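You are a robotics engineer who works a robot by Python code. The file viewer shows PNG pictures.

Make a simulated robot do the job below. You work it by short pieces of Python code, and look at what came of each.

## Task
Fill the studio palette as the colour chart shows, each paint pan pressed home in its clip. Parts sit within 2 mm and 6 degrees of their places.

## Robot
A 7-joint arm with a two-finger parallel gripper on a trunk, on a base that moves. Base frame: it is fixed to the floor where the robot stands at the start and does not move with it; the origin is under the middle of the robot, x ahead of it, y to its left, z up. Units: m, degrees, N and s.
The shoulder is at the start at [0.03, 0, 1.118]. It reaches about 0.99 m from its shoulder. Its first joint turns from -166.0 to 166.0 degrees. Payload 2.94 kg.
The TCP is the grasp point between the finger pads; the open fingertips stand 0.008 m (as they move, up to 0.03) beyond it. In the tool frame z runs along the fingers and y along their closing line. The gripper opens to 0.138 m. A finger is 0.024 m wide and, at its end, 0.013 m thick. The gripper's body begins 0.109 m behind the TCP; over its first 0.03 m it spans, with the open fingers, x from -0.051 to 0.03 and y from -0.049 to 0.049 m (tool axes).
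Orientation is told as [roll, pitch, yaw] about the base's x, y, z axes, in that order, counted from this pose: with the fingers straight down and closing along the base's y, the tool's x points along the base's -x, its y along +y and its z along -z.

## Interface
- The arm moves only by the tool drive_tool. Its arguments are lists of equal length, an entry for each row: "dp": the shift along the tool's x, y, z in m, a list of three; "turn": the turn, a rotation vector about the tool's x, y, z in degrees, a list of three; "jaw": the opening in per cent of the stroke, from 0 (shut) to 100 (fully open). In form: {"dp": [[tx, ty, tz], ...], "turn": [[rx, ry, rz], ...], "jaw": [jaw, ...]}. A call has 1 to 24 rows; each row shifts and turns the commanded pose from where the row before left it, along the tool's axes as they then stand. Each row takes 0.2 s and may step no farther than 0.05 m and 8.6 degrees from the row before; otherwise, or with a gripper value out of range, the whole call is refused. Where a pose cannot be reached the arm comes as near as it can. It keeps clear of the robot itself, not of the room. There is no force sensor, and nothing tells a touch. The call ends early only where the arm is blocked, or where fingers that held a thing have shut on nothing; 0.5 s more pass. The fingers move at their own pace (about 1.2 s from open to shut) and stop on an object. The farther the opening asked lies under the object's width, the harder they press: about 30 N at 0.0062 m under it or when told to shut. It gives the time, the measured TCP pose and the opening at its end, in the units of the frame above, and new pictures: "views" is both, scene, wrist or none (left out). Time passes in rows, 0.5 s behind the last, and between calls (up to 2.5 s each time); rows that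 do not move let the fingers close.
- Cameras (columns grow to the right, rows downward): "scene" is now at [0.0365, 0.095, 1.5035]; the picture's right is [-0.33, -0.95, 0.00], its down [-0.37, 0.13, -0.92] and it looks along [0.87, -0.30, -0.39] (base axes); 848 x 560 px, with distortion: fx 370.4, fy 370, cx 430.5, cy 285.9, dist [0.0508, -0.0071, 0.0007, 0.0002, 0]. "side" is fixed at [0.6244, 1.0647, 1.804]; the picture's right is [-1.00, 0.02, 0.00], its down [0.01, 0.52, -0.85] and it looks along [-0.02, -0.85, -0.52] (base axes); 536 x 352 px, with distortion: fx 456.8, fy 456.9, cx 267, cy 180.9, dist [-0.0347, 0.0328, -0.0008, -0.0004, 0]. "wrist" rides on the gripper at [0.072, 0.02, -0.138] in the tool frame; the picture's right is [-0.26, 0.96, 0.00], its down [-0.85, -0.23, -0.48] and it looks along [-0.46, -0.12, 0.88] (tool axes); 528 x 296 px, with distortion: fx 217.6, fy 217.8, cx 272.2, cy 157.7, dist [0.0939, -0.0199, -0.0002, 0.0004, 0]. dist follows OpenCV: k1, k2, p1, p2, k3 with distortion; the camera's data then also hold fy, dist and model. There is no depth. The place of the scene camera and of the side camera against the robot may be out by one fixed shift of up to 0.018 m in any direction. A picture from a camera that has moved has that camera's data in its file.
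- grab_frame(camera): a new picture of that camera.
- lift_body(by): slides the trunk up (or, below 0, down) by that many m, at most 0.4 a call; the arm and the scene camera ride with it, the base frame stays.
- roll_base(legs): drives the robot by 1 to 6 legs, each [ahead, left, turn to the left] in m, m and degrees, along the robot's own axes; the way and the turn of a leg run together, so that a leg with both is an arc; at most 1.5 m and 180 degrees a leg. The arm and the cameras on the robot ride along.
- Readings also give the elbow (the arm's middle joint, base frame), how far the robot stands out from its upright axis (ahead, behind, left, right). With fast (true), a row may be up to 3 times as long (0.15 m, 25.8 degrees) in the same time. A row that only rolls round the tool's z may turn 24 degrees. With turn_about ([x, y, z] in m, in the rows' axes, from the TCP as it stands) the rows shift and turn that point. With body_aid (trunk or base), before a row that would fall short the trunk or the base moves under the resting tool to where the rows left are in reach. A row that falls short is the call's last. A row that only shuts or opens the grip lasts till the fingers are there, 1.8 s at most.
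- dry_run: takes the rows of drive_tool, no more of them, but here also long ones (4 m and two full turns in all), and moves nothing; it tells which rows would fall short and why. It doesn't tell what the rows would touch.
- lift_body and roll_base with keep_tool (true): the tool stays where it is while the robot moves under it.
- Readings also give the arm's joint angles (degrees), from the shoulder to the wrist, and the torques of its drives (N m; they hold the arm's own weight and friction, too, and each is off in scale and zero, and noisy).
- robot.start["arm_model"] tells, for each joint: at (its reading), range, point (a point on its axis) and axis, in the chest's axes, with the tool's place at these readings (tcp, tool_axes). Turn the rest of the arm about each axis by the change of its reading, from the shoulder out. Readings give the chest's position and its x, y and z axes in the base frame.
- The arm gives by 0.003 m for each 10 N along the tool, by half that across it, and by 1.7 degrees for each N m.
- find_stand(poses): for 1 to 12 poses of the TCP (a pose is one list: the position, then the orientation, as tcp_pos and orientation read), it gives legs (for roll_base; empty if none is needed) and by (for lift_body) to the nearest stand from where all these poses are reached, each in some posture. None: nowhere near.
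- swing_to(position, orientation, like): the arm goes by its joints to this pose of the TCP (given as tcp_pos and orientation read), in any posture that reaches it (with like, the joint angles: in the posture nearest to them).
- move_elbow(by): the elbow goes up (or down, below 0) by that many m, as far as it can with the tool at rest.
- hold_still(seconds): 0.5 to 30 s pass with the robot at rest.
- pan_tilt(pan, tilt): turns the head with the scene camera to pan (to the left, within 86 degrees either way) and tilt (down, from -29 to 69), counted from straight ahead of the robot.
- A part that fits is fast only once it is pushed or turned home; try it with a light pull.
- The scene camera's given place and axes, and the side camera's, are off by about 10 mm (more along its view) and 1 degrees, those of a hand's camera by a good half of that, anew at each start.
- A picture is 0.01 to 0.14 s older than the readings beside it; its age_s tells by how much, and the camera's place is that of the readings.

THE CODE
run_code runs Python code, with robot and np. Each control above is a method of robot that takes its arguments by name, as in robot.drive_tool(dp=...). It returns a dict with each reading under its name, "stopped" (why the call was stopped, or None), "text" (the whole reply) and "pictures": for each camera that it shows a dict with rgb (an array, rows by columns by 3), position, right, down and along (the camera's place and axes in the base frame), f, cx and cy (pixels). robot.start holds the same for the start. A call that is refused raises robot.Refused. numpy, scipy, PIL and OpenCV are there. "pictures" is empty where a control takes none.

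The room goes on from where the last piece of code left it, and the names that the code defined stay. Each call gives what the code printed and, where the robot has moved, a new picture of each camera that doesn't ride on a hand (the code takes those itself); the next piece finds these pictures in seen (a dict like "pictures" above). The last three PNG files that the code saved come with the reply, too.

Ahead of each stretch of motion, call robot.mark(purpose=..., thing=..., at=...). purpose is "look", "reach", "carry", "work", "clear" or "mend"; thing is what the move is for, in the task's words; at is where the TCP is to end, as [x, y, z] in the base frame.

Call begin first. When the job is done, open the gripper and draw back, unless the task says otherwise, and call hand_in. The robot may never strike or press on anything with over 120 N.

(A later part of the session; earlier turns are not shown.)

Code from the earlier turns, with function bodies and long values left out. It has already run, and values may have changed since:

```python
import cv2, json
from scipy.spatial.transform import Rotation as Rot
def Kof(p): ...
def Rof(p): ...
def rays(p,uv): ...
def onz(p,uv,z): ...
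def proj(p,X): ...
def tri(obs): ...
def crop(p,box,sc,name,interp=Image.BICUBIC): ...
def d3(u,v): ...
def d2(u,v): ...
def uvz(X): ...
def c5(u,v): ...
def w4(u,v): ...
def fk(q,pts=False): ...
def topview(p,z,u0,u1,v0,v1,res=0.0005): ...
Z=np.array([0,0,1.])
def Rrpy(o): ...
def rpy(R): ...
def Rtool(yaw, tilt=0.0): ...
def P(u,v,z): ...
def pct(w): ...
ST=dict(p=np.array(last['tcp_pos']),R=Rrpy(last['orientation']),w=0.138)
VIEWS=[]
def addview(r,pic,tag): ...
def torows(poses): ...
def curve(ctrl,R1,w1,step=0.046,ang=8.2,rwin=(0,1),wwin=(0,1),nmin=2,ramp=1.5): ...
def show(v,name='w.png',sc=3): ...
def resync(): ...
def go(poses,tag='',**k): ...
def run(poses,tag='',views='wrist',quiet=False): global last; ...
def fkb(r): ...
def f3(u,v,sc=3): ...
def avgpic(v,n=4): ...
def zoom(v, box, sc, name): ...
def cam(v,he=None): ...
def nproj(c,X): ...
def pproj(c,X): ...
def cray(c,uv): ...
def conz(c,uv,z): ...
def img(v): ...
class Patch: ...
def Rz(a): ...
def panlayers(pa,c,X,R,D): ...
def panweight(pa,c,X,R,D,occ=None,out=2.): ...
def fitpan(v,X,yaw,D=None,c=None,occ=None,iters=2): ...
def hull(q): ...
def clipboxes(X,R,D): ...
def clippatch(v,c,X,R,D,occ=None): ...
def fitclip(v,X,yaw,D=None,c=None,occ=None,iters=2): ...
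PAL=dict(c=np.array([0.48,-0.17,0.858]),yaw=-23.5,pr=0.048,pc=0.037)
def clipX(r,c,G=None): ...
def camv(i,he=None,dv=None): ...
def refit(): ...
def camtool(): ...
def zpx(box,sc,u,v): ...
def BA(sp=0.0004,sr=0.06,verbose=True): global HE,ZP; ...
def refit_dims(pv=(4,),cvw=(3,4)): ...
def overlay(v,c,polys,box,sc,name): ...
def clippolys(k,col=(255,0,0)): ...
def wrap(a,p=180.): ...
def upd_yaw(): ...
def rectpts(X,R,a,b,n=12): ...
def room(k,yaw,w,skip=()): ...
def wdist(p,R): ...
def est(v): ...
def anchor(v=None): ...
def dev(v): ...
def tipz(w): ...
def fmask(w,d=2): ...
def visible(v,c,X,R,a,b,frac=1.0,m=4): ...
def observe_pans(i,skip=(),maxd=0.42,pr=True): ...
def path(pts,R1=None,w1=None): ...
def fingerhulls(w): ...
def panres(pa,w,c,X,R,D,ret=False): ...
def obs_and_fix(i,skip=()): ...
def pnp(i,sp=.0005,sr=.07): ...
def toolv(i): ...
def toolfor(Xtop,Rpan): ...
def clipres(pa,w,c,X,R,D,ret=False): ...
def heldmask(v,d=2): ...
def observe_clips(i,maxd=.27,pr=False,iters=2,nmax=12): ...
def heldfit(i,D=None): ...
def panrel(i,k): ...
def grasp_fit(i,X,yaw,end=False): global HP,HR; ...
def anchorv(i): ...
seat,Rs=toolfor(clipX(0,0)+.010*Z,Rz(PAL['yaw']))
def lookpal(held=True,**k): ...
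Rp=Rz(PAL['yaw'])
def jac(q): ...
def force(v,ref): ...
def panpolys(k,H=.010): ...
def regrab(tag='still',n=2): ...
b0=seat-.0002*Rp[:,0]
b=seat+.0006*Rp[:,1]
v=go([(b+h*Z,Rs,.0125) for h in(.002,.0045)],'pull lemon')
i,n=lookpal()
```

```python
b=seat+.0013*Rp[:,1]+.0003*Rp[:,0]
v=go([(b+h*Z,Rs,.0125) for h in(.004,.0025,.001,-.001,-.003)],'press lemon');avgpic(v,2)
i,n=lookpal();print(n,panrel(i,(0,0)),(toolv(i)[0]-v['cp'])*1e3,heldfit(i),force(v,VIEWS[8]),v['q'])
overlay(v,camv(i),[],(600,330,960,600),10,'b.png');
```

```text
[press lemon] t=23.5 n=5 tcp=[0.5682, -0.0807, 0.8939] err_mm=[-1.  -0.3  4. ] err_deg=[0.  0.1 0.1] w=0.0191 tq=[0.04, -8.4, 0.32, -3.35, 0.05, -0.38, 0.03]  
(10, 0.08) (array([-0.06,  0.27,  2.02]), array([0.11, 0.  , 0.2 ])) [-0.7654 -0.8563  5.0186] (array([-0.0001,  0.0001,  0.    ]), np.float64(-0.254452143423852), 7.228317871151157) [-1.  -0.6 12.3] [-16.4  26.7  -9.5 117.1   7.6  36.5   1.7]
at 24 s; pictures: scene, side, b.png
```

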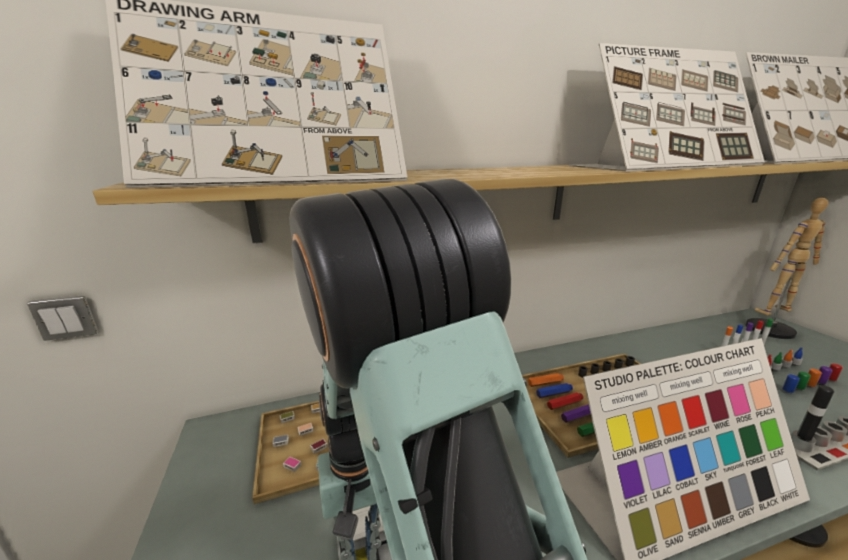

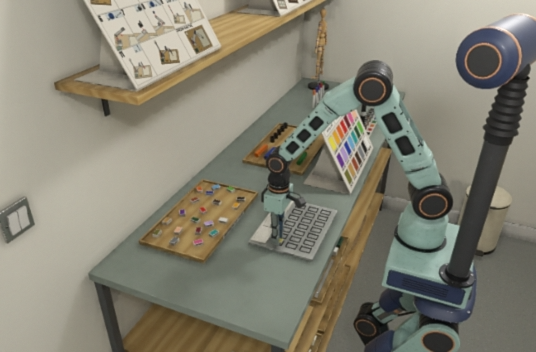

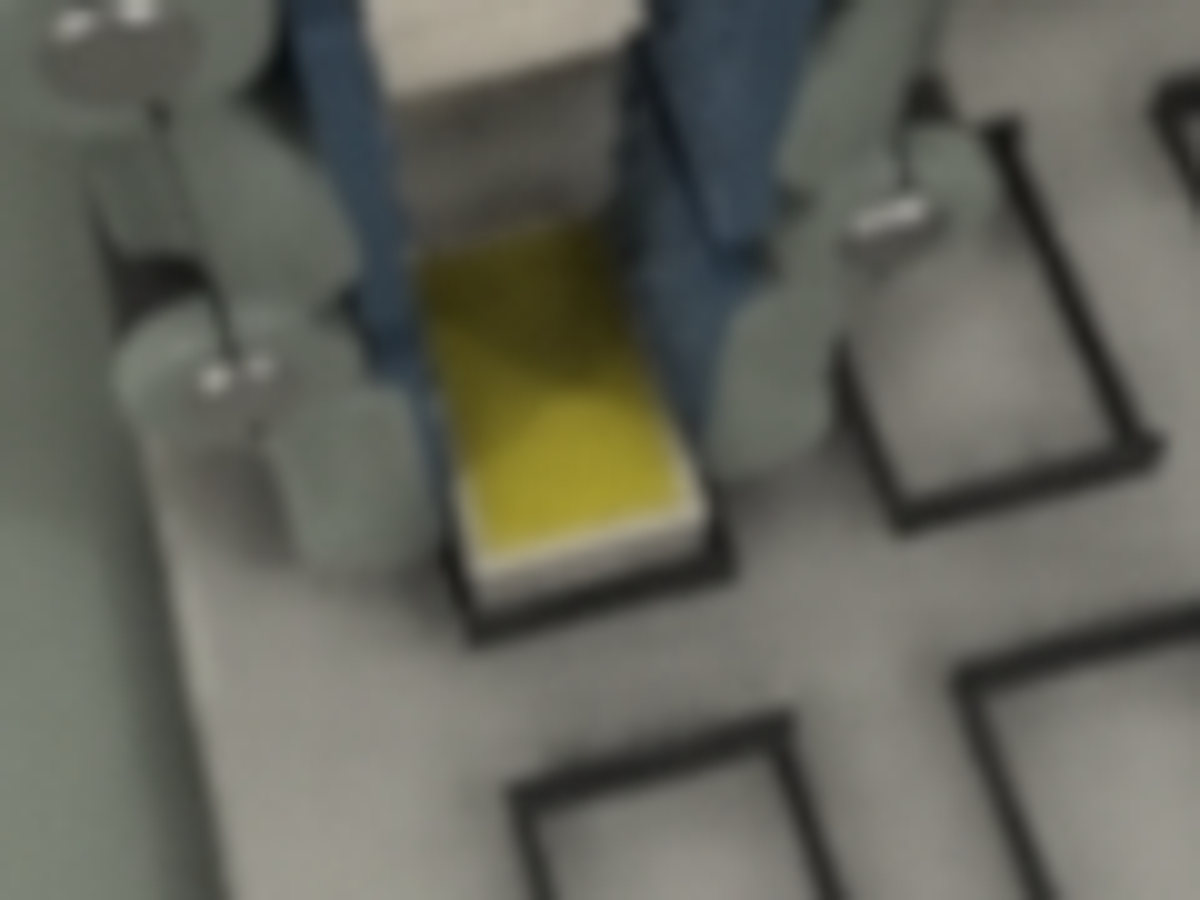

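```python
def ortho(i,X,R,a,b,res=.00005):
    xs=np.arange(a,-a,-res);ys=np.arange(b,-b,-res);G=X+xs[:,None,None]*R[:,0]+ys[None,:,None]*R[:,1]
    px=pproj(camv(i),G.reshape(-1,3)).reshape(len(xs),len(ys),2).astype(np.float32)
    return cv2.remap(img(VIEWS[i]).astype(np.float32),px[...,0],px[...,1],cv2.INTER_CUBIC),xs,ys
for k in[(1,0),(1,1),(1,3),(1,5)]:
    o,xs,ys=ortho(17,clipX(*k),Rp,.004,.018,.0001);pr=o.mean((0,2))
    for sg in(1,-1):
        m=np.abs(ys-sg*.011)<.005;y_=ys[m];q=pr[m];j=q.argmin();near=np.abs(y_-y_[j])<.0028;bg=np.linspace(q[near][0],q[near][-1],near.sum());dk=(bg-q[near])
        print(k,sg,'centre',round((dk*y_[near]).sum()/dk.sum()*1e3,2),'min',round(q[j]),'bg',round(bg.mean()),'width gamma',round((dk/(bg-25)).sum()*.1,2),'lin',round(((bg**2.2-q[near]**2.2)/(bg**2.2-25**2.2)).sum()*.1,2))
v=VIEWS[17];im=img(v)[::-1,::-1]
crop(255*(im/180).clip(0,1)**.6,(400,70,528,296),6,'a.png')
crop(255*(im/180).clip(0,1)**.6,(240,170,400,296),9,'b.png')
crop(255*(img(VIEWS[4])[::-1,::-1]/180).clip(0,1)**.5,(465,128,528,240),12,'c.png')
def tric(obs):
    A=np.zeros((3,3));b=np.zeros(3);L=[]
    for i,uv in obs:
        c=camv(i);d=cray(c,uv)[0];M=np.eye(3)-np.outer(d,d);A+=M;b+=M@c[0];L.append((M,c[0]))
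    X=np.linalg.solve(A,b);return X,[round(float(np.linalg.norm(M@(X-o)))*1e3,1) for M,o in L]
print('plate NR corner',tric([(3,f3(1266,694)),(1,f3(588,469)),(0,w4(606,630))]))
print('wells NR',tric([(8,f3(1447,196)),(4,f3(1407,358))]),'wells FR',tric([(8,f3(1343,104)),(4,f3(1256,310)),(5,f3(1416,211))]))
print('tray NL top',tric([(8,f3(186,162)),(3,f3(-8,490))]),'tray NR top',tric([(5,f3(1103,120)),(4,f3(1021,238)),(3,f3(841,185))]))
```

```text
(1, 0) 1 centre 10.78 min 55 bg 126 width gamma 1.64 lin 2.29
(1, 0) -1 centre -10.99 min 45 bg 124 width gamma 1.96 lin 2.62
(1, 1) 1 centre 10.6 min 49 bg 125 width gamma 1.97 lin 2.67
(1, 1) -1 centre -11.29 min 38 bg 127 width gamma 2.41 lin 3.1
(1, 3) 1 centre 10.21 min 33 bg 128 width gamma 2.55 lin 3.21
(1, 3) -1 centre -11.73 min 34 bg 113 width gamma 3.11 lin 3.76
(1, 5) 1 centre 9.83 min 23 bg 117 width gamma 3.35 lin 3.89
(1, 5) -1 centre -11.35 min 35 bg 89 width gamma 2.91 lin 3.55
plate NR corner (array([ 0.3464, -0.2641,  0.857 ]), [0.2, 0.8, 0.9])
wells NR (array([ 0.4984, -0.3195,  0.8669]), [0.2, 0.2]) wells FR (array([ 0.5447, -0.3412,  0.866 ]), [0.2, 0.5, 0.4])
tray NL top (array([0.8013, 0.0046, 0.8634]), [2.2, 2.2]) tray NR top (array([ 0.6311, -0.3786,  0.864 ]), [0.3, 0.4, 0.6])
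at 24 s; pictures: a.png, b.png, c.png
```

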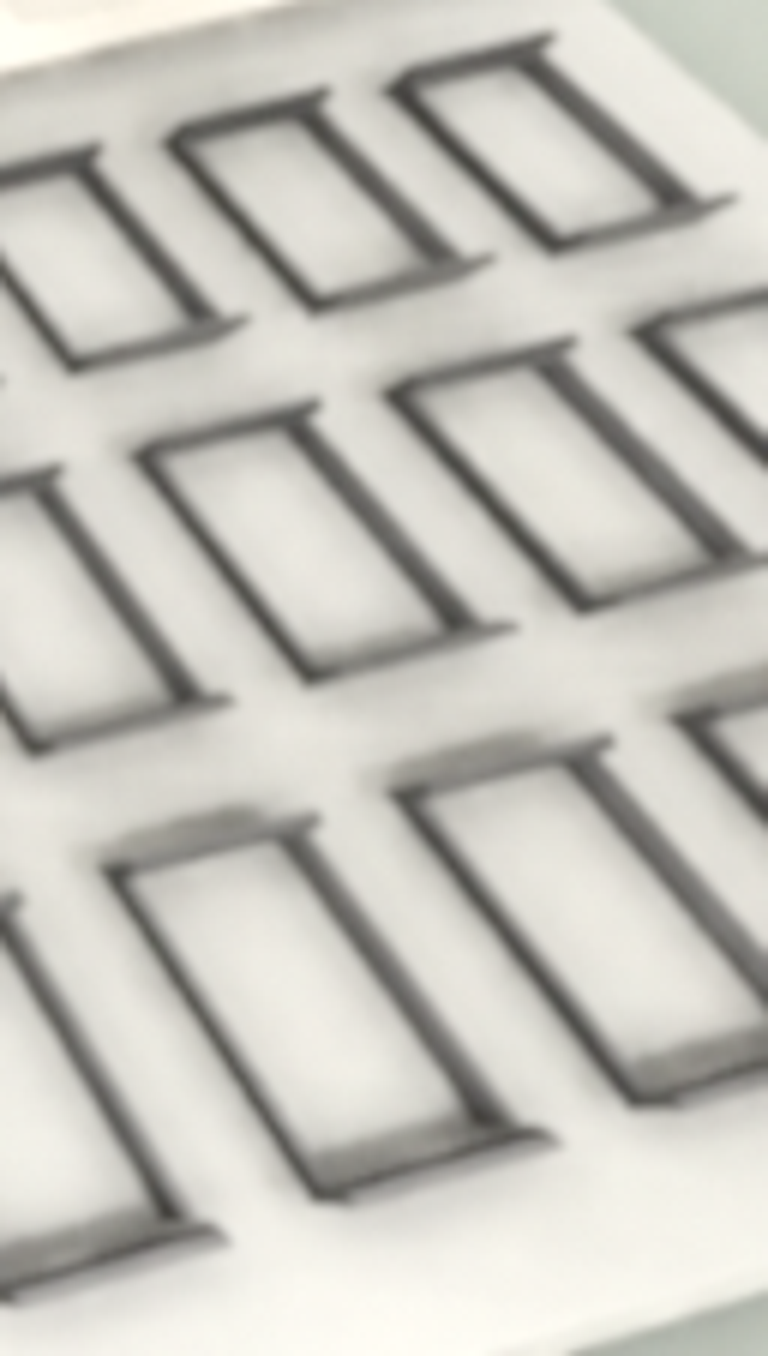

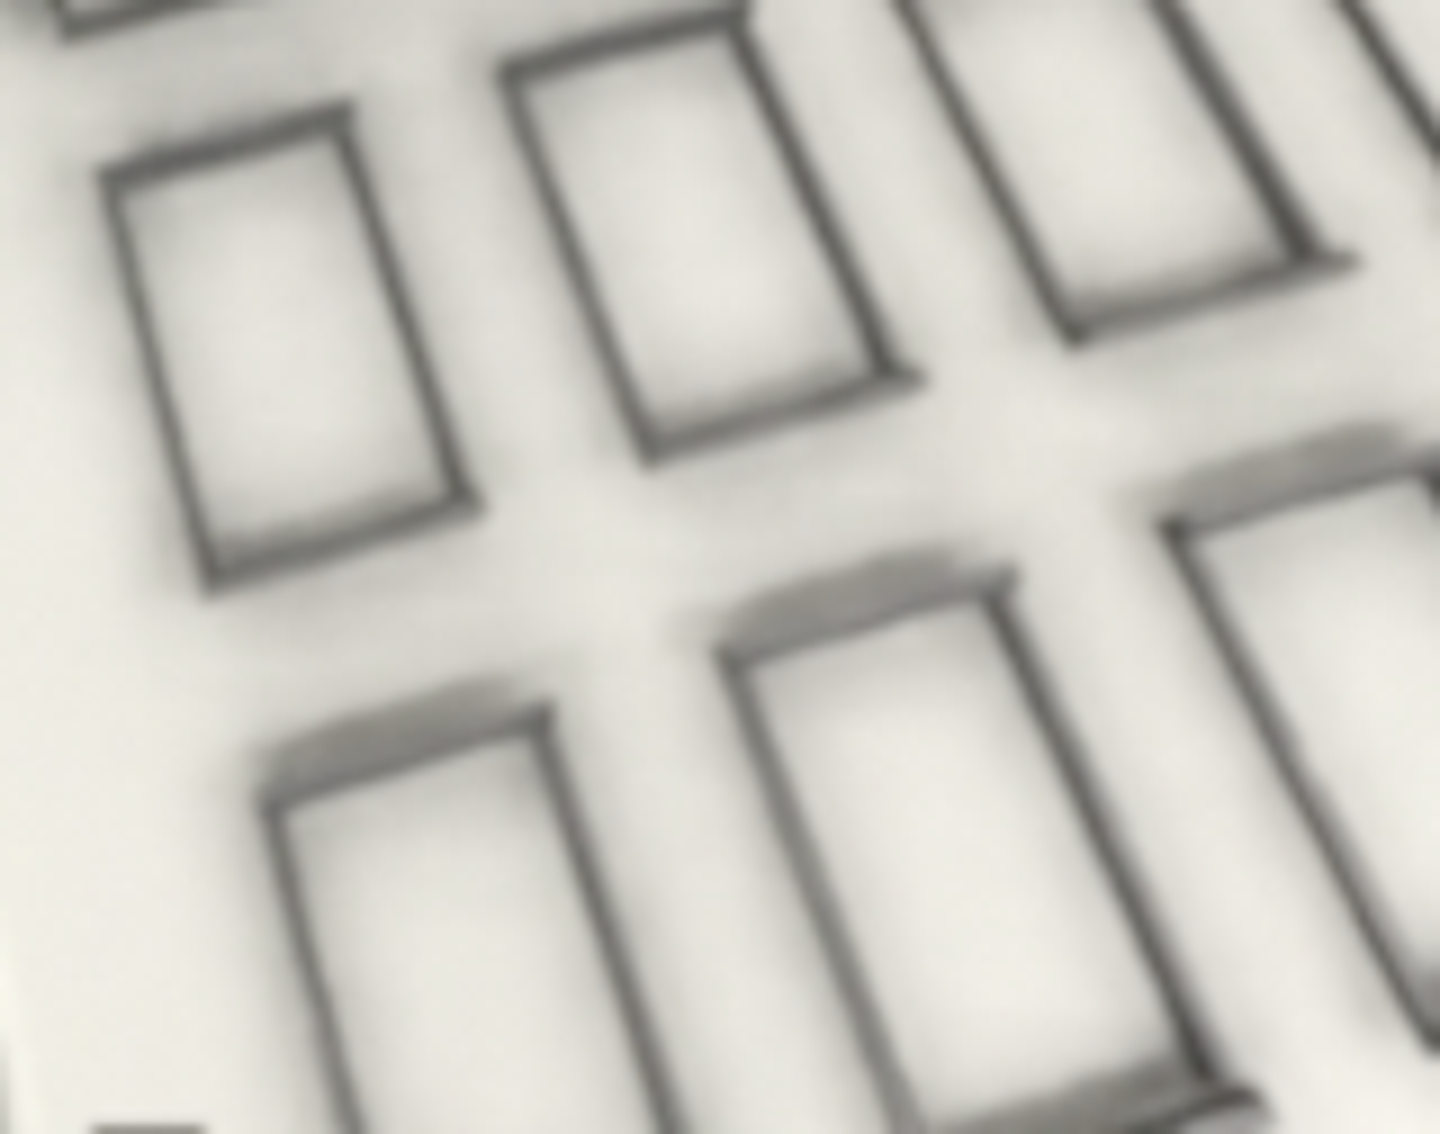

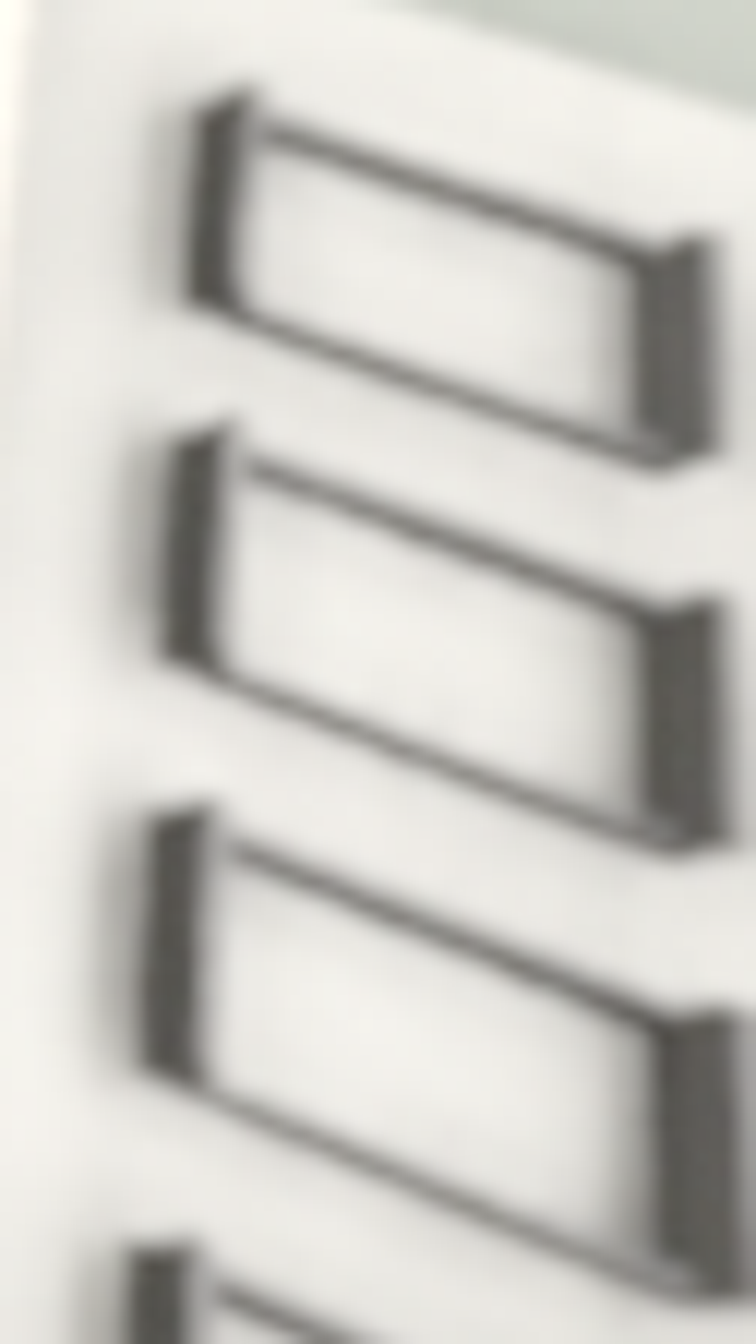

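```python
def at(k,x,y,z,roll=0.,pitch=0.,yaw=0.,w=None,off=np.zeros(3),flip=0.):
    Rp=Rz(PAL['yaw']);Rq=Rp@Rot.from_euler('xyz',[roll,pitch,yaw],degrees=True).as_matrix()
    p,R=toolfor(clipX(*k)+Rp@np.array([x,y,z])/1e3+.010*Rq[:,2],Rq@Rz(flip));return (p-off,R,ST['w'] if w is None else w)
k=(0,0)
v=go([at(k,.4,1.3,-1,1),at(k,.4,1.0,0,2.5),at(k,.4,0,0,2.5),at(k,.4,-1,0,2.5),at(k,.4,-2,-.5,2),at(k,.4,-1.5,-1.5,0),at(k,.4,0,-3,0)],'press lemon');avgpic(v,2)
i,n=lookpal();print(n,panrel(i,(0,0)),(toolv(i)[0]-v['cp'])*1e3,heldfit(i),force(v,VIEWS[8]),v['q'])
overlay(v,camv(i),[],(600,330,960,600),10,'b.png');
```

```text
[press lemon] t=25.2 n=7 tcp=[0.5686, -0.0833, 0.893] err_mm=[-0.2 -1.6  3.1] err_deg=[ 0.  -0.1  0.2] w=0.0191 tq=[0.63, -9.18, -0.66, -2.84, -0.37, -0.17, 0.07]  
(10, 0.09) (array([-0.05, -0.54,  2.01]), array([ 0.2 , -0.02,  0.2 ])) [-0.6838 -0.4035  5.0077] (array([-0.0001,  0.0001,  0.    ]), np.float64(-0.42660170337062403), 7.724076889697357) [-0.   1.4  9.9] [-16.2  26.6  -9.3 117.2   7.7  36.4   1.5]
at 25 s; pictures: scene, side, b.png
```

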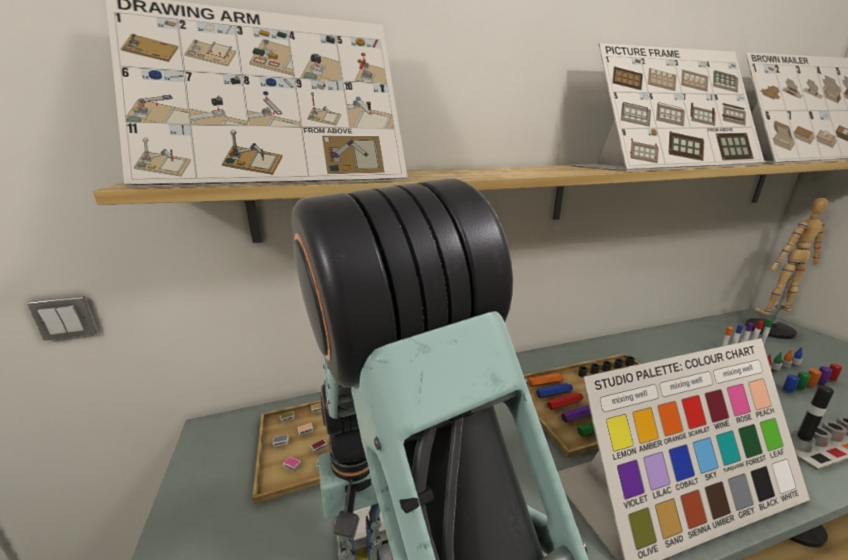

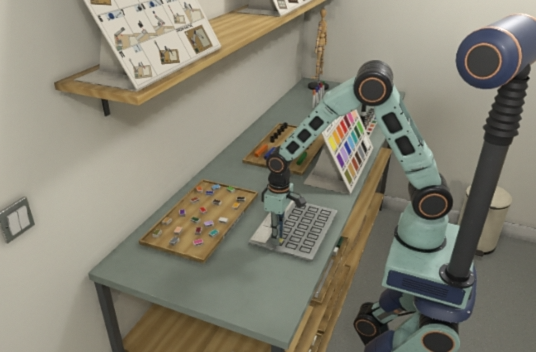

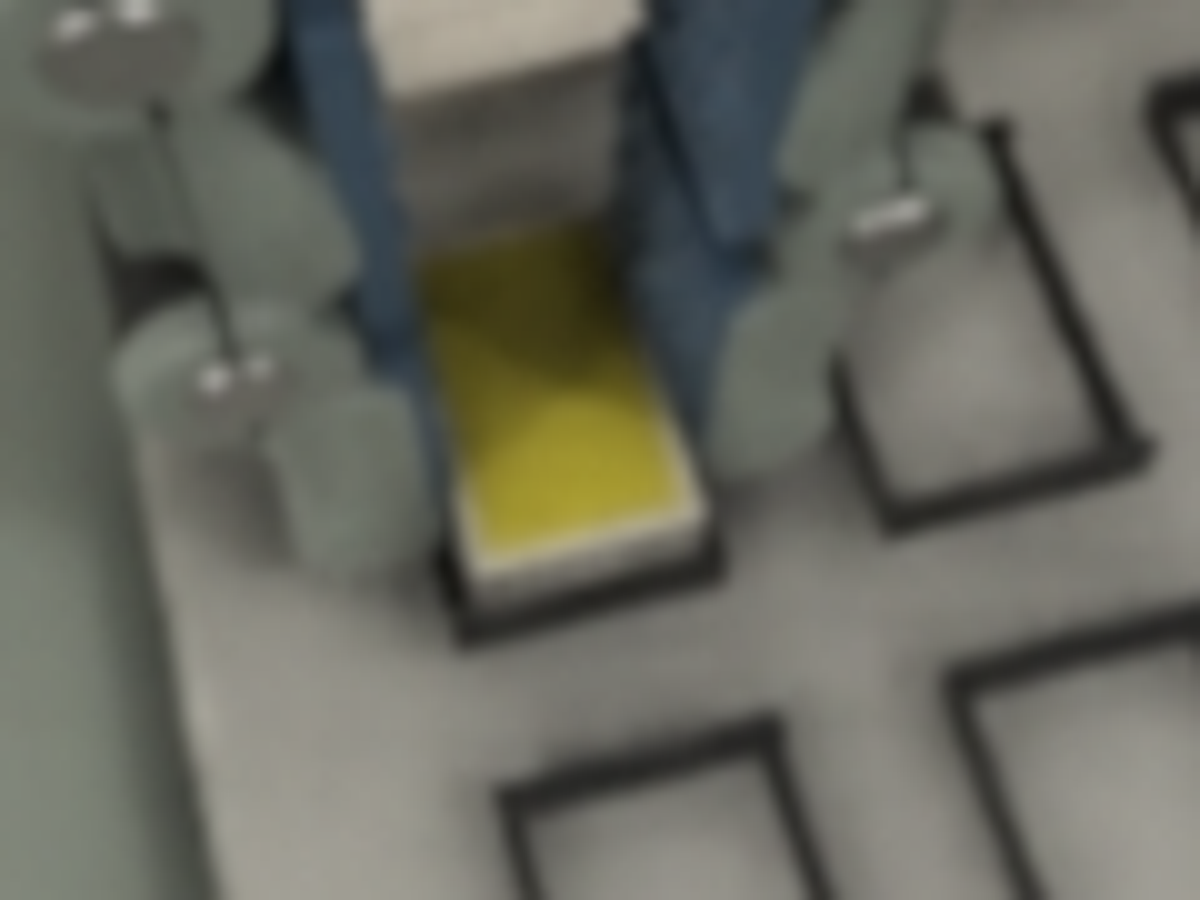

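```python
v=go([at(k,.5,1.0,z) for z in(2,8,17,22,17,10,7,5,3,1,-1.5,-4,-6)],'re-press lemon');avgpic(v,2)
i,n=lookpal();print(n,panrel(i,(0,0)),(toolv(i)[0]-v['cp'])*1e3,heldfit(i),force(v,VIEWS[8]),v['q'])
overlay(v,camv(i),[],(600,330,960,600),10,'b.png');
```

```text
[re-press lemon] t=28.0 n=13 tcp=[0.568, -0.0811, 0.8927] err_mm=[-1.3 -0.3  5.8] err_deg=[-0.   0.   0.3] w=0.0191 tq=[0.11, -5.49, 0.23, -2.49, -0.05, -1.2, 0.1]  
(10, 0.08) (array([-0.13,  0.19,  2.06]), array([0.14, 0.  , 0.21])) [-0.9315 -0.5619  8.057 ] (array([-0.0001,  0.0002,  0.    ]), np.float64(-0.24515692688548246), 7.175423112473171) [-3.5 -0.5 20.8] [-16.2  26.8  -9.2 117.    7.5  36.5   1.8]
at 28 s; pictures: scene, side, b.png
```

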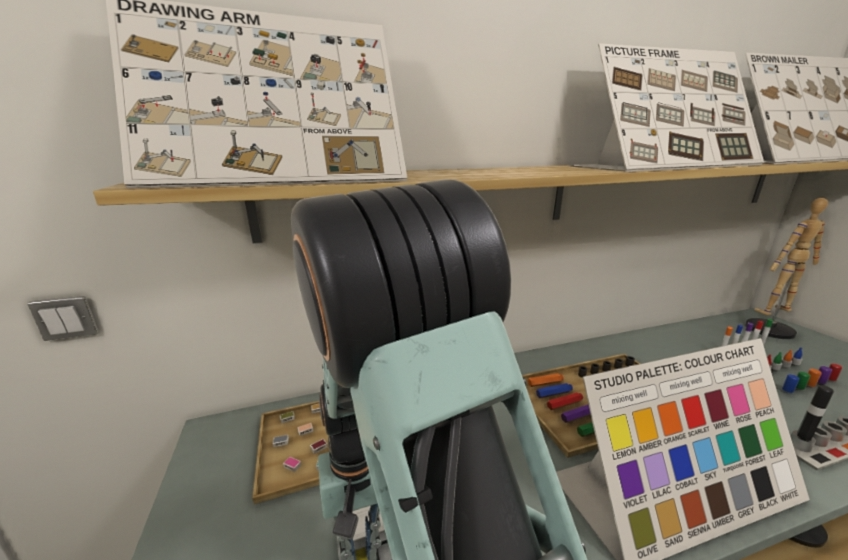

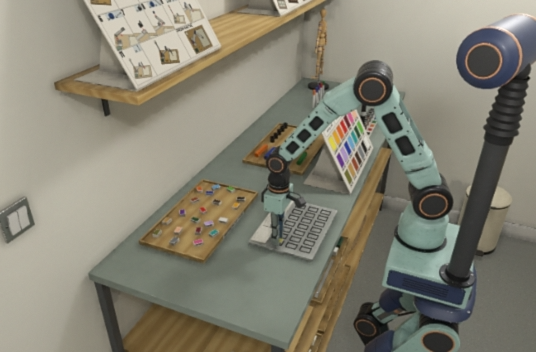

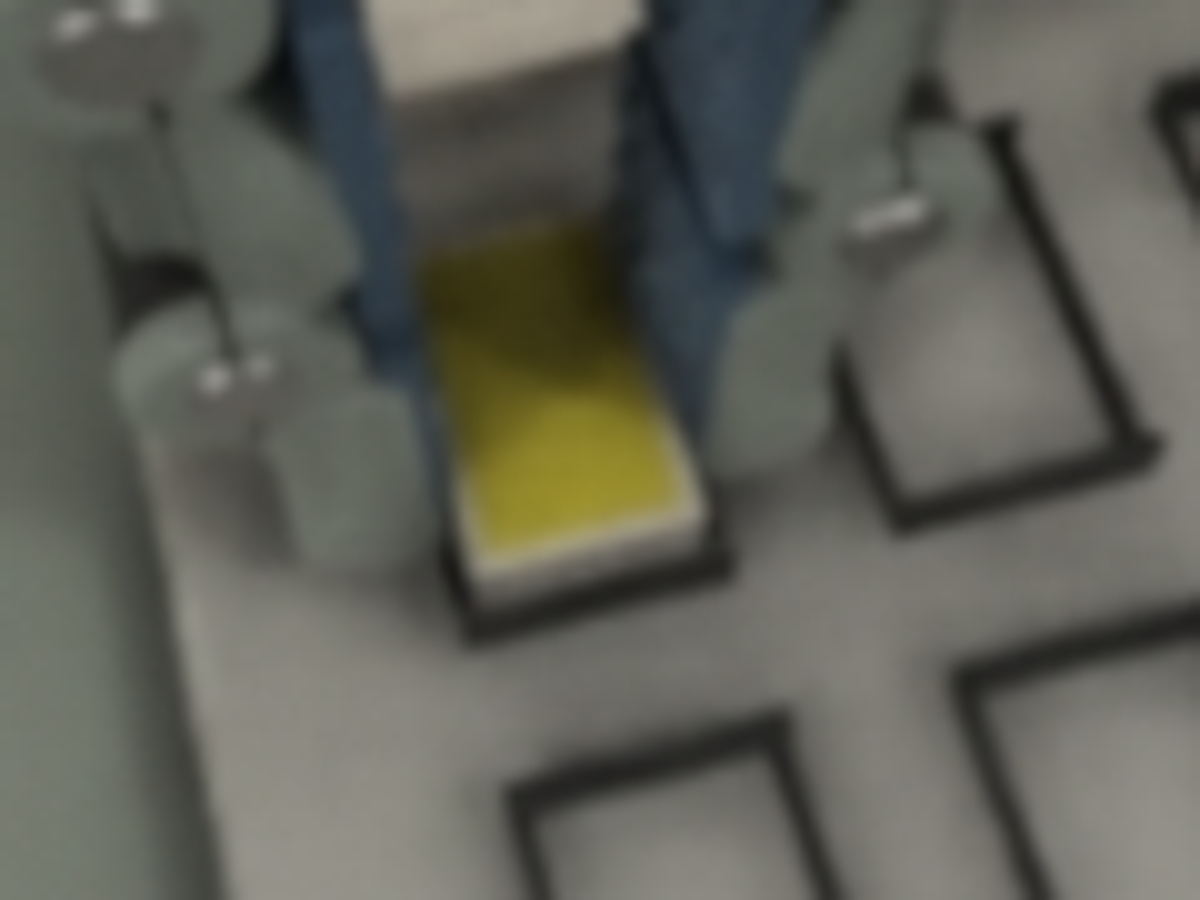

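```python
v=go([at(k,.5,1.0,z) for z in(0,4.5)],'pull lemon');avgpic(v,2)
i,n=lookpal();print(n,panrel(i,(0,0)),(toolv(i)[0]-v['cp'])*1e3,heldfit(i),force(v,VIEWS[8]),v['q'])
overlay(v,camv(i),[],(600,330,960,600),10,'b.png');
```

```text
[pull lemon] t=28.8 n=2 tcp=[0.5689, -0.0813, 0.8961] err_mm=[-0.4 -0.5 -1.3] err_deg=[ 0.1 -0.   0.2] w=0.0191 tq=[0.0, -14.04, -0.28, -5.77, -0.08, 0.15, 0.08]  
(11, 0.09) (array([-0.08,  0.12,  3.8 ]), array([ 0.19, -0.05,  0.14])) [-0.9584 -0.6494 -0.6985] (array([-0.0001,  0.0002,  0.    ]), np.float64(0.008343639730954013), 7.135952858240718) [ 0.7  0.  -2.2] [-16.2  26.2  -9.2 117.3   7.4  36.7   1.8]
at 29 s; pictures: scene, side, b.png
```

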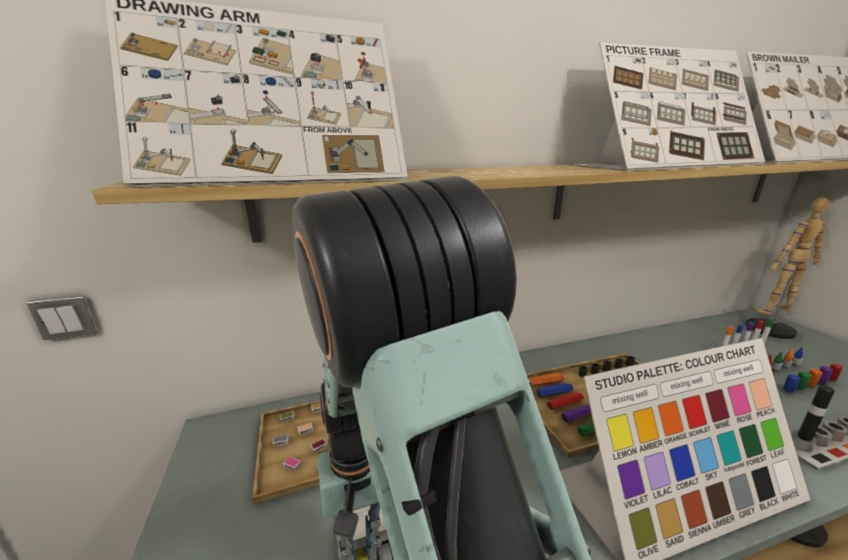

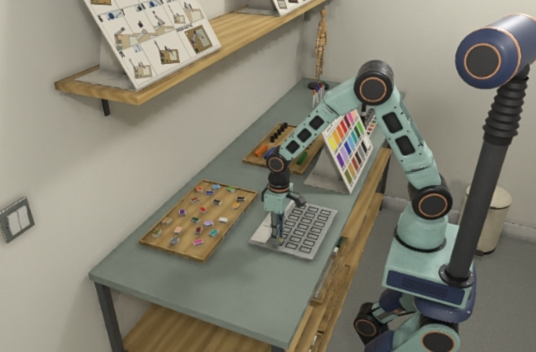

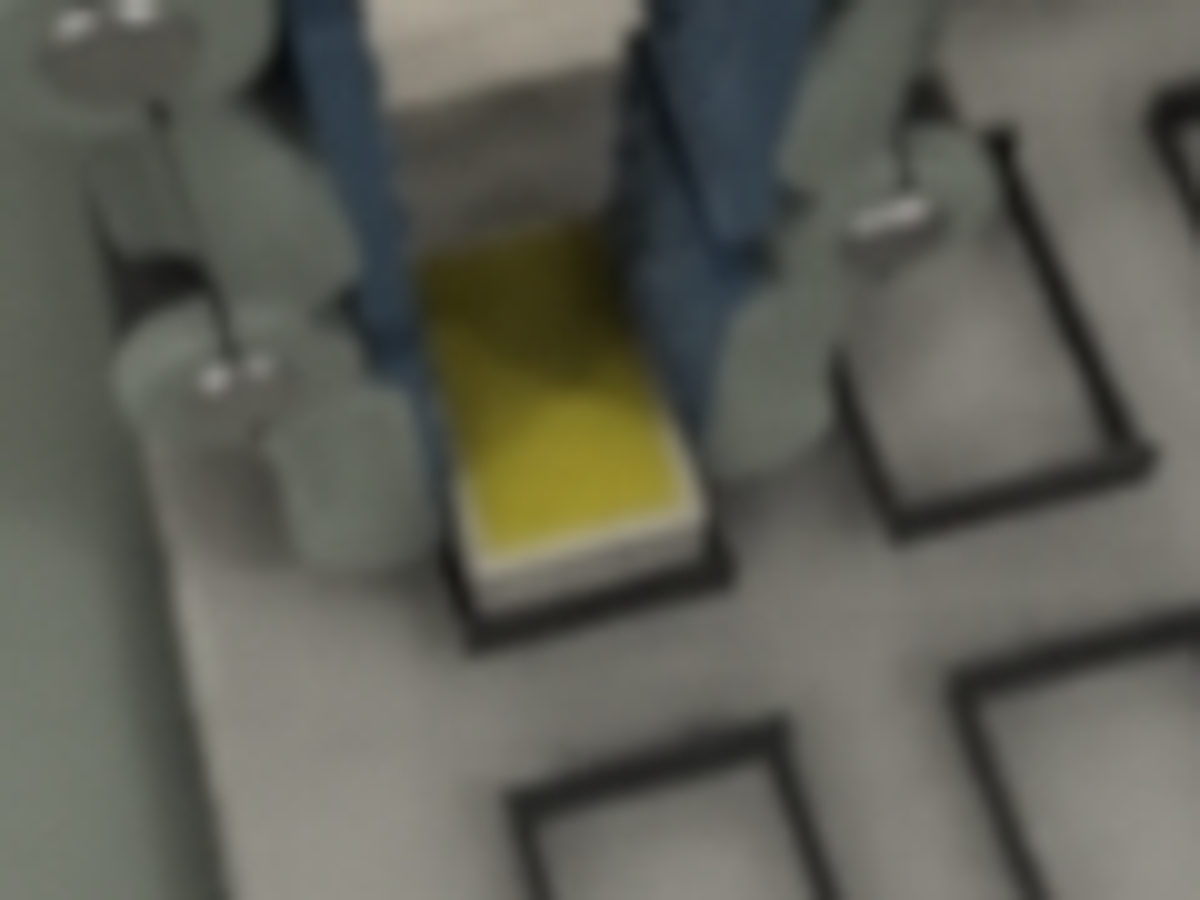

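```python
v=go([at(k,1.5,.9,4),at(k,2.3,.9,3.5)],'feel lemon');avgpic(v,2)
i,n=lookpal();print(n,panrel(i,(0,0)),(toolv(i)[0]-v['cp'])*1e3,heldfit(i),force(v,VIEWS[8]),v['q'])
overlay(v,camv(i),[],(600,330,960,600),10,'b.png');
for ii,kk in[(17,(1,0)),(17,(1,1)),(17,(0,2)),(17,(2,2))]:
    o,xs,ys=ortho(ii,clipX(*kk),Rp,.024,.004,.0005);pr=o.mean((1,2));c=camv(ii);print(kk,'cam',(Rp.T@(c[0]-clipX(*kk))*1e3).round(0));print(' far ',[(round(a*1e3,1),int(b_)) for a,b_ in zip(xs,pr) if .012<a<.022]);print(' near',[(round(a*1e3,1),int(b_)) for a,b_ in zip(xs,pr) if -.021<a<-.011])
```

```text
[feel lemon] t=29.4 n=2 tcp=[0.5691, -0.0814, 0.896] err_mm=[-1.8  0.2 -0.4] err_deg=[0.2 0.2 0.3] w=0.0191 tq=[1.34, -13.05, -0.45, -6.58, -0.21, -1.28, 0.0]  
(11, 0.1) (array([0.02, 0.07, 3.92]), array([0.17, 0.09, 0.13])) [-2.4145  0.0536  0.4205] (array([-0.0001,  0.0002,  0.    ]), np.float64(-0.49496170496581043), 7.410058003384886) [-3.7  0.9  3. ] [-16.1  26.4  -9.2 117.    7.5  36.9   1.8]
(1, 0) cam [-30.  18. 173.]
 far  [(np.float64(21.5), 108), (np.float64(21.0), 105), (np.float64(20.5), 101), (np.float64(20.0), 94), (np.float64(19.5), 86), (np.float64(19.0), 75), (np.float64(18.5), 63), (np.float64(18.0), 51), (np.float64(17.5), 43), (np.float64(17.0), 39), (np.float64(16.5), 42), (np.float64(16.0), 53), (np.float64(15.5), 70), (np.float64(15.0), 89), (np.float64(14.5), 105), (np.float64(14.0), 113), (np.float64(13.5), 117), (np.float64(13.0), 118), (np.float64(12.5), 120)]
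 near [(np.float64(-11.0), 129), (np.float64(-11.5), 126), (np.float64(-12.0), 124), (np.float64(-12.5), 119), (np.float64(-13.0), 109), (np.float64(-13.5), 96), (np.float64(-14.0), 83), (np.float64(-14.5), 74), (np.float64(-15.0), 63), (np.float64(-15.5), 53), (np.float64(-16.0), 51), (np.float64(-16.5), 57), (np.float64(-17.0), 71), (np.float64(-17.5), 91), (np.float64(-18.0), 106), (np.float64(-18.5), 112), (np.float64(-19.0), 114), (np.float64(-19.5), 115), (np.float64(-20.0), 118), (np.float64(-20.5), 121)]
(1, 1) cam [-30.  55. 173.]
 far  [(np.float64(21.5), 115), (np.float64(21.0), 113), (np.float64(20.5), 109), (np.float64(20.0), 104), (np.float64(19.5), 95), (np.float64(19.0), 82), (np.float64(18.5), 66), (np.float64(18.0), 52), (np.float64(17.5), 43), (np.float64(17.0), 39), (np.float64(16.5), 44), (np.float64(16.0), 55), (np.float64(15.5), 73), (np.float64(15.0), 92), (np.float64(14.5), 106), (np.float64(14.0), 114), (np.float64(13.5), 117), (np.float64(13.0), 119), (np.float64(12.5), 121)]
 near [(np.float64(-11.0), 132), (np.float64(-11.5), 129), (np.float64(-12.0), 126), (np.float64(-12.5), 120), (np.float64(-13.0), 111), (np.float64(-13.5), 98), (np.float64(-14.0), 87), (np.float64(-14.5), 77), (np.float64(-15.0), 66), (np.float64(-15.5), 57), (np.float64(-16.0), 56), (np.float64(-16.5), 63), (np.float64(-17.0), 78), (np.float64(-17.5), 96), (np.float64(-18.0), 111), (np.float64(-18.5), 118), (np.float64(-19.0), 119), (np.float64(-19.5), 119), (np.float64(-20.0), 121), (np.float64(-20.5), 124)]
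(0, 2) cam [-77.  92. 173.]
 far  [(np.float64(21.5), 102), (np.float64(21.0), 89), (np.float64(20.5), 73), (np.float64(20.0), 57), (np.float64(19.5), 44), (np.float64(19.0), 36), (np.float64(18.5), 31), (np.float64(18.0), 30), (np.float64(17.5), 30), (np.float64(17.0), 36), (np.float64(16.5), 47), (np.float64(16.0), 63), (np.float64(15.5), 79), (np.float64(15.0), 94), (np.float64(14.5), 104), (np.float64(14.0), 110), (np.float64(13.5), 113), (np.float64(13.0), 115), (np.float64(12.5), 117)]
 near [(np.float64(-11.0), 130), (np.float64(-11.5), 129), (np.float64(-12.0), 125), (np.float64(-12.5), 118), (np.float64(-13.0), 104), (np.float64(-13.5), 86), (np.float64(-14.0), 68), (np.float64(-14.5), 53), (np.float64(-15.0), 45), (np.float64(-15.5), 43), (np.float64(-16.0), 50), (np.float64(-16.5), 65), (np.float64(-17.0), 83), (np.float64(-17.5), 99), (np.float64(-18.0), 110), (np.float64(-18.5), 114), (np.float64(-19.0), 115), (np.float64(-19.5), 116), (np.float64(-20.0), 117), (np.float64(-20.5), 119)]
(2, 2) cam [ 16.  92. 173.]
 far  [(np.float64(21.5), 129), (np.float64(21.0), 127), (np.float64(20.5), 125), (np.float64(20.0), 118), (np.float64(19.5), 104), (np.float64(19.0), 89), (np.float64(18.5), 79), (np.float64(18.0), 75), (np.float64(17.5), 74), (np.float64(17.0), 72), (np.float64(16.5), 69), (np.float64(16.0), 65), (np.float64(15.5), 61), (np.float64(15.0), 69), (np.float64(14.5), 92), (np.float64(14.0), 113), (np.float64(13.5), 122), (np.float64(13.0), 123), (np.float64(12.5), 125)]
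 near [(np.float64(-11.0), 153), (np.float64(-11.5), 150), (np.float64(-12.0), 146), (np.float64(-12.5), 142), (np.float64(-13.0), 136), (np.float64(-13.5), 123), (np.float64(-14.0), 101), (np.float64(-14.5), 79), (np.float64(-15.0), 69), (np.float64(-15.5), 66), (np.float64(-16.0), 67), (np.float64(-16.5), 63), (np.float64(-17.0), 47), (np.float64(-17.5), 44), (np.float64(-18.0), 69), (np.float64(-18.5), 87), (np.float64(-19.0), 104), (np.float64(-19.5), 126), (np.float64(-20.0), 137), (np.float64(-20.5), 140)]
at 29 s; pictures: scene, side, b.png
```

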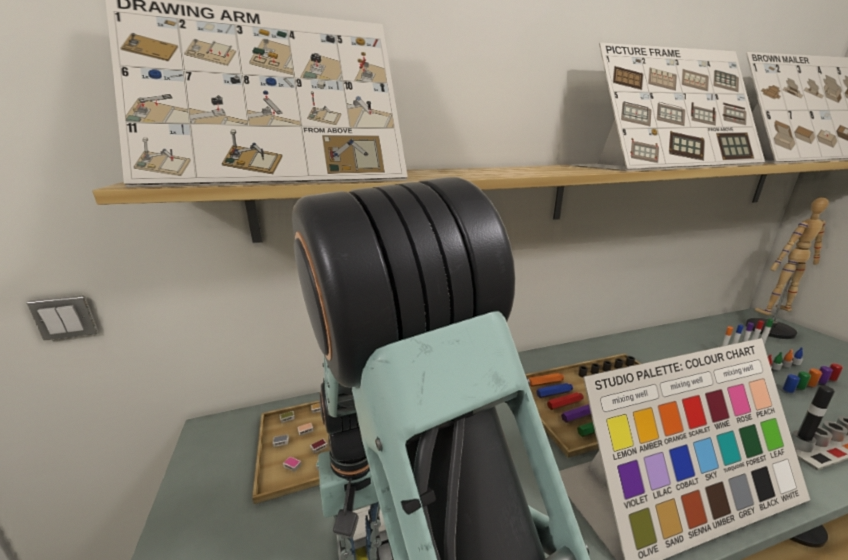

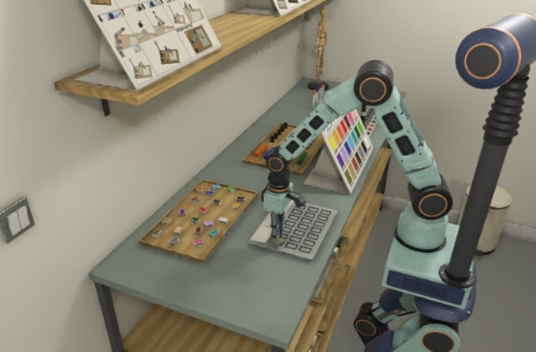

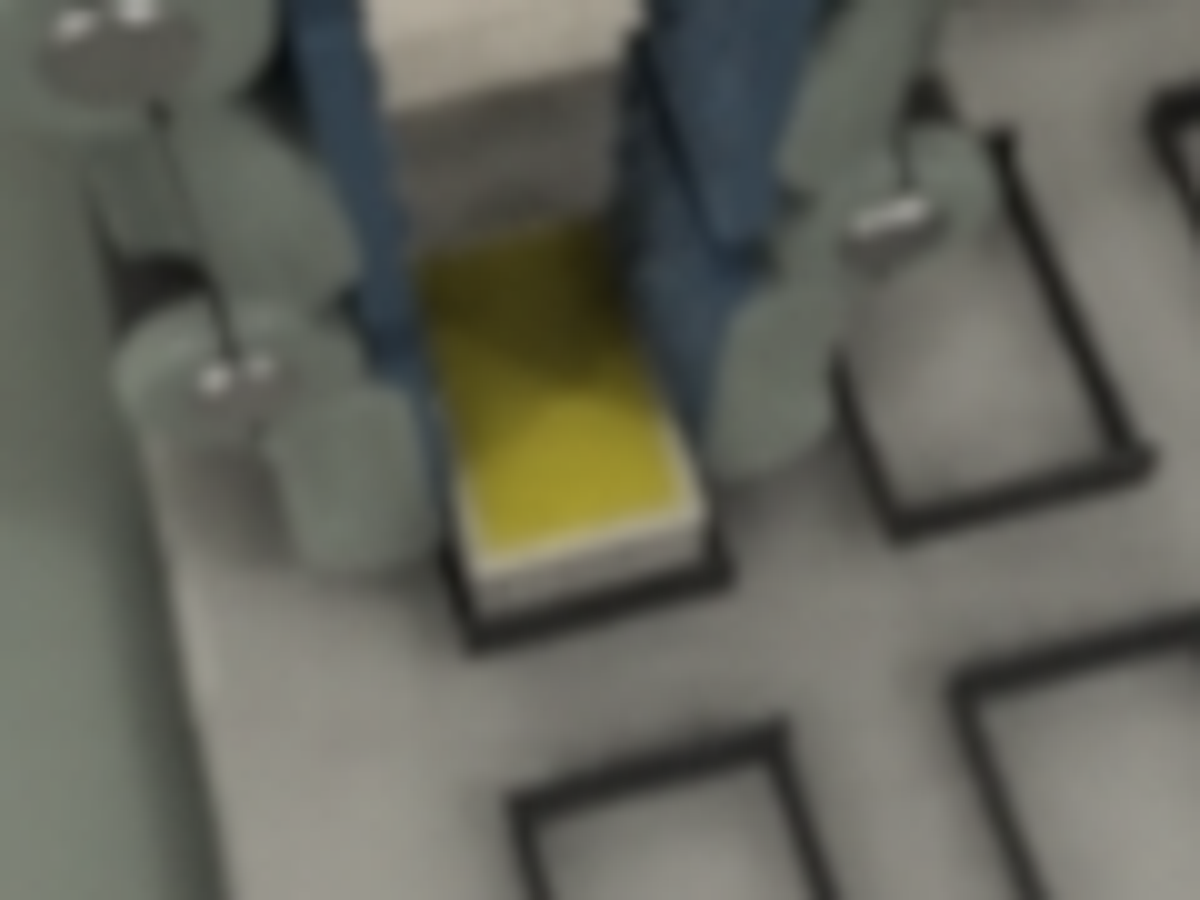

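```python
v=go([at(k,.7,1.8,4,2),at(k,.7,1.8,2.5,4),at(k,.7,1.5,.5,4),at(k,.7,0,0,4),at(k,.7,-1.5,0,4)],'lean lemon');avgpic(v,2)
i,n=lookpal();print(n,panrel(i,(0,0)),(toolv(i)[0]-v['cp'])*1e3,heldfit(i),force(v,VIEWS[8]),v['q'])
overlay(v,camv(i),[],(600,330,960,600),10,'b.png');
```

```text
[lean lemon] t=30.6 n=5 tcp=[0.5676, -0.0838, 0.8938] err_mm=[0.1 1.5 1. ] err_deg=[0.2 0.  0.2] w=0.0191 tq=[2.35, -9.58, -1.45, -4.07, -0.68, -1.1, -0.02]  
(10, 0.1) (array([-0.13, -0.35,  3.04]), array([4.25, 0.14, 0.19])) [-0.2706  1.2228  3.0201] (array([-0.0001,  0.0002,  0.    ]), np.float64(-0.02141503403435857), 7.340030225347797) [-2.7  3.3 10.5] [-10.5  26.2  -6.1 117.6  12.1  36.4  -4.9]
at 31 s; pictures: scene, side, b.png
```

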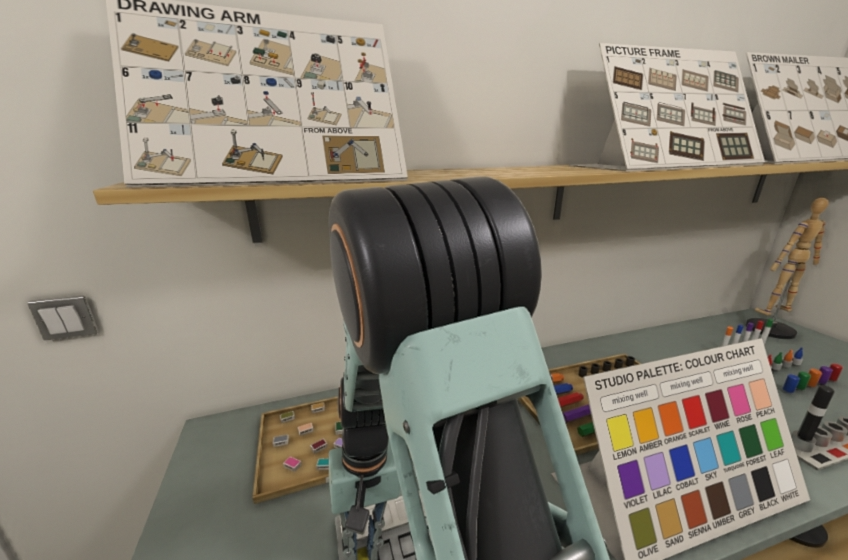

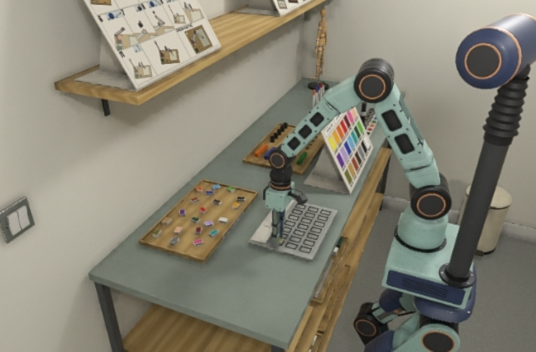

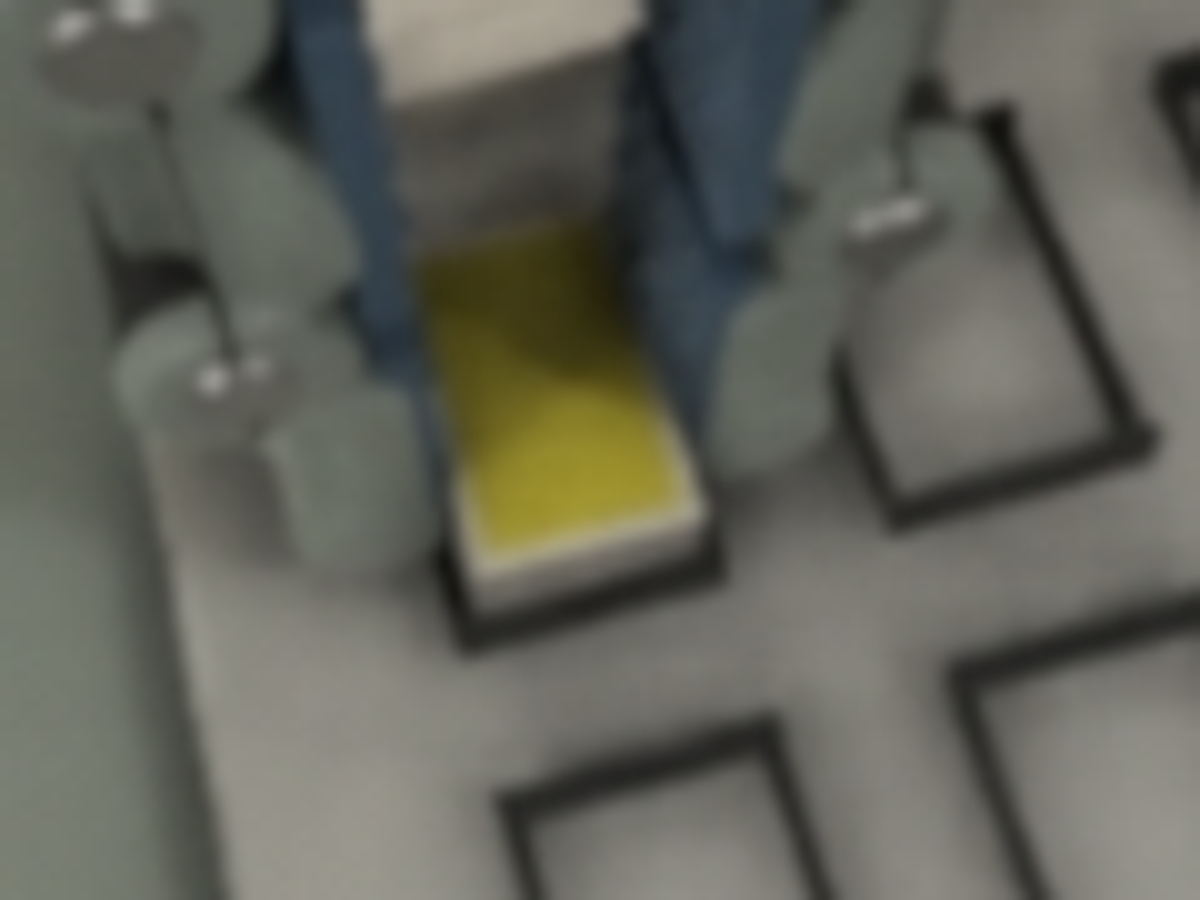

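```python
robot.mark(purpose='mend',thing='lemon paint pan',at=list(at(k,-1.5,.8,2.5)[0]))
v=go([at(k,.5,.5,3,2),at(k,.5,.9,2.5,0),at(k,.5,.9,2.0,0),at(k,.5,.9,2.0,0,w=.024)],'loosen lemon');avgpic(v,2)
i,n=lookpal();print(n,panrel(i,(0,0)),(toolv(i)[0]-v['cp'])*1e3,heldfit(i),force(v,VIEWS[8]),v['q'])
overlay(v,camv(i),[],(600,330,960,600),10,'b.png');
```

```text
[loosen lemon] t=31.7 n=4 tcp=[0.5684, -0.0827, 0.8941] err_mm=[-0.8 -1.8 -0.8] err_deg=[0.2 0.3 0.2] w=0.0241 tq=[-0.23, -13.83, -0.16, -6.41, -0.03, -0.76, 0.04]  
(10, 0.11) (array([-0.05, -1.2 ,  1.73]), array([0.16, 0.27, 0.19])) [-1.2467 -1.8395 -0.2844] (array([0.0004, 0.0007, 0.    ]), np.float64(-0.9172567102147615), 7.794980076299399) [-1.9 -0.6  0.3] [-15.8  26.6  -9.1 117.    7.5  36.8   1.5]
at 32 s; pictures: scene, side, b.png
```

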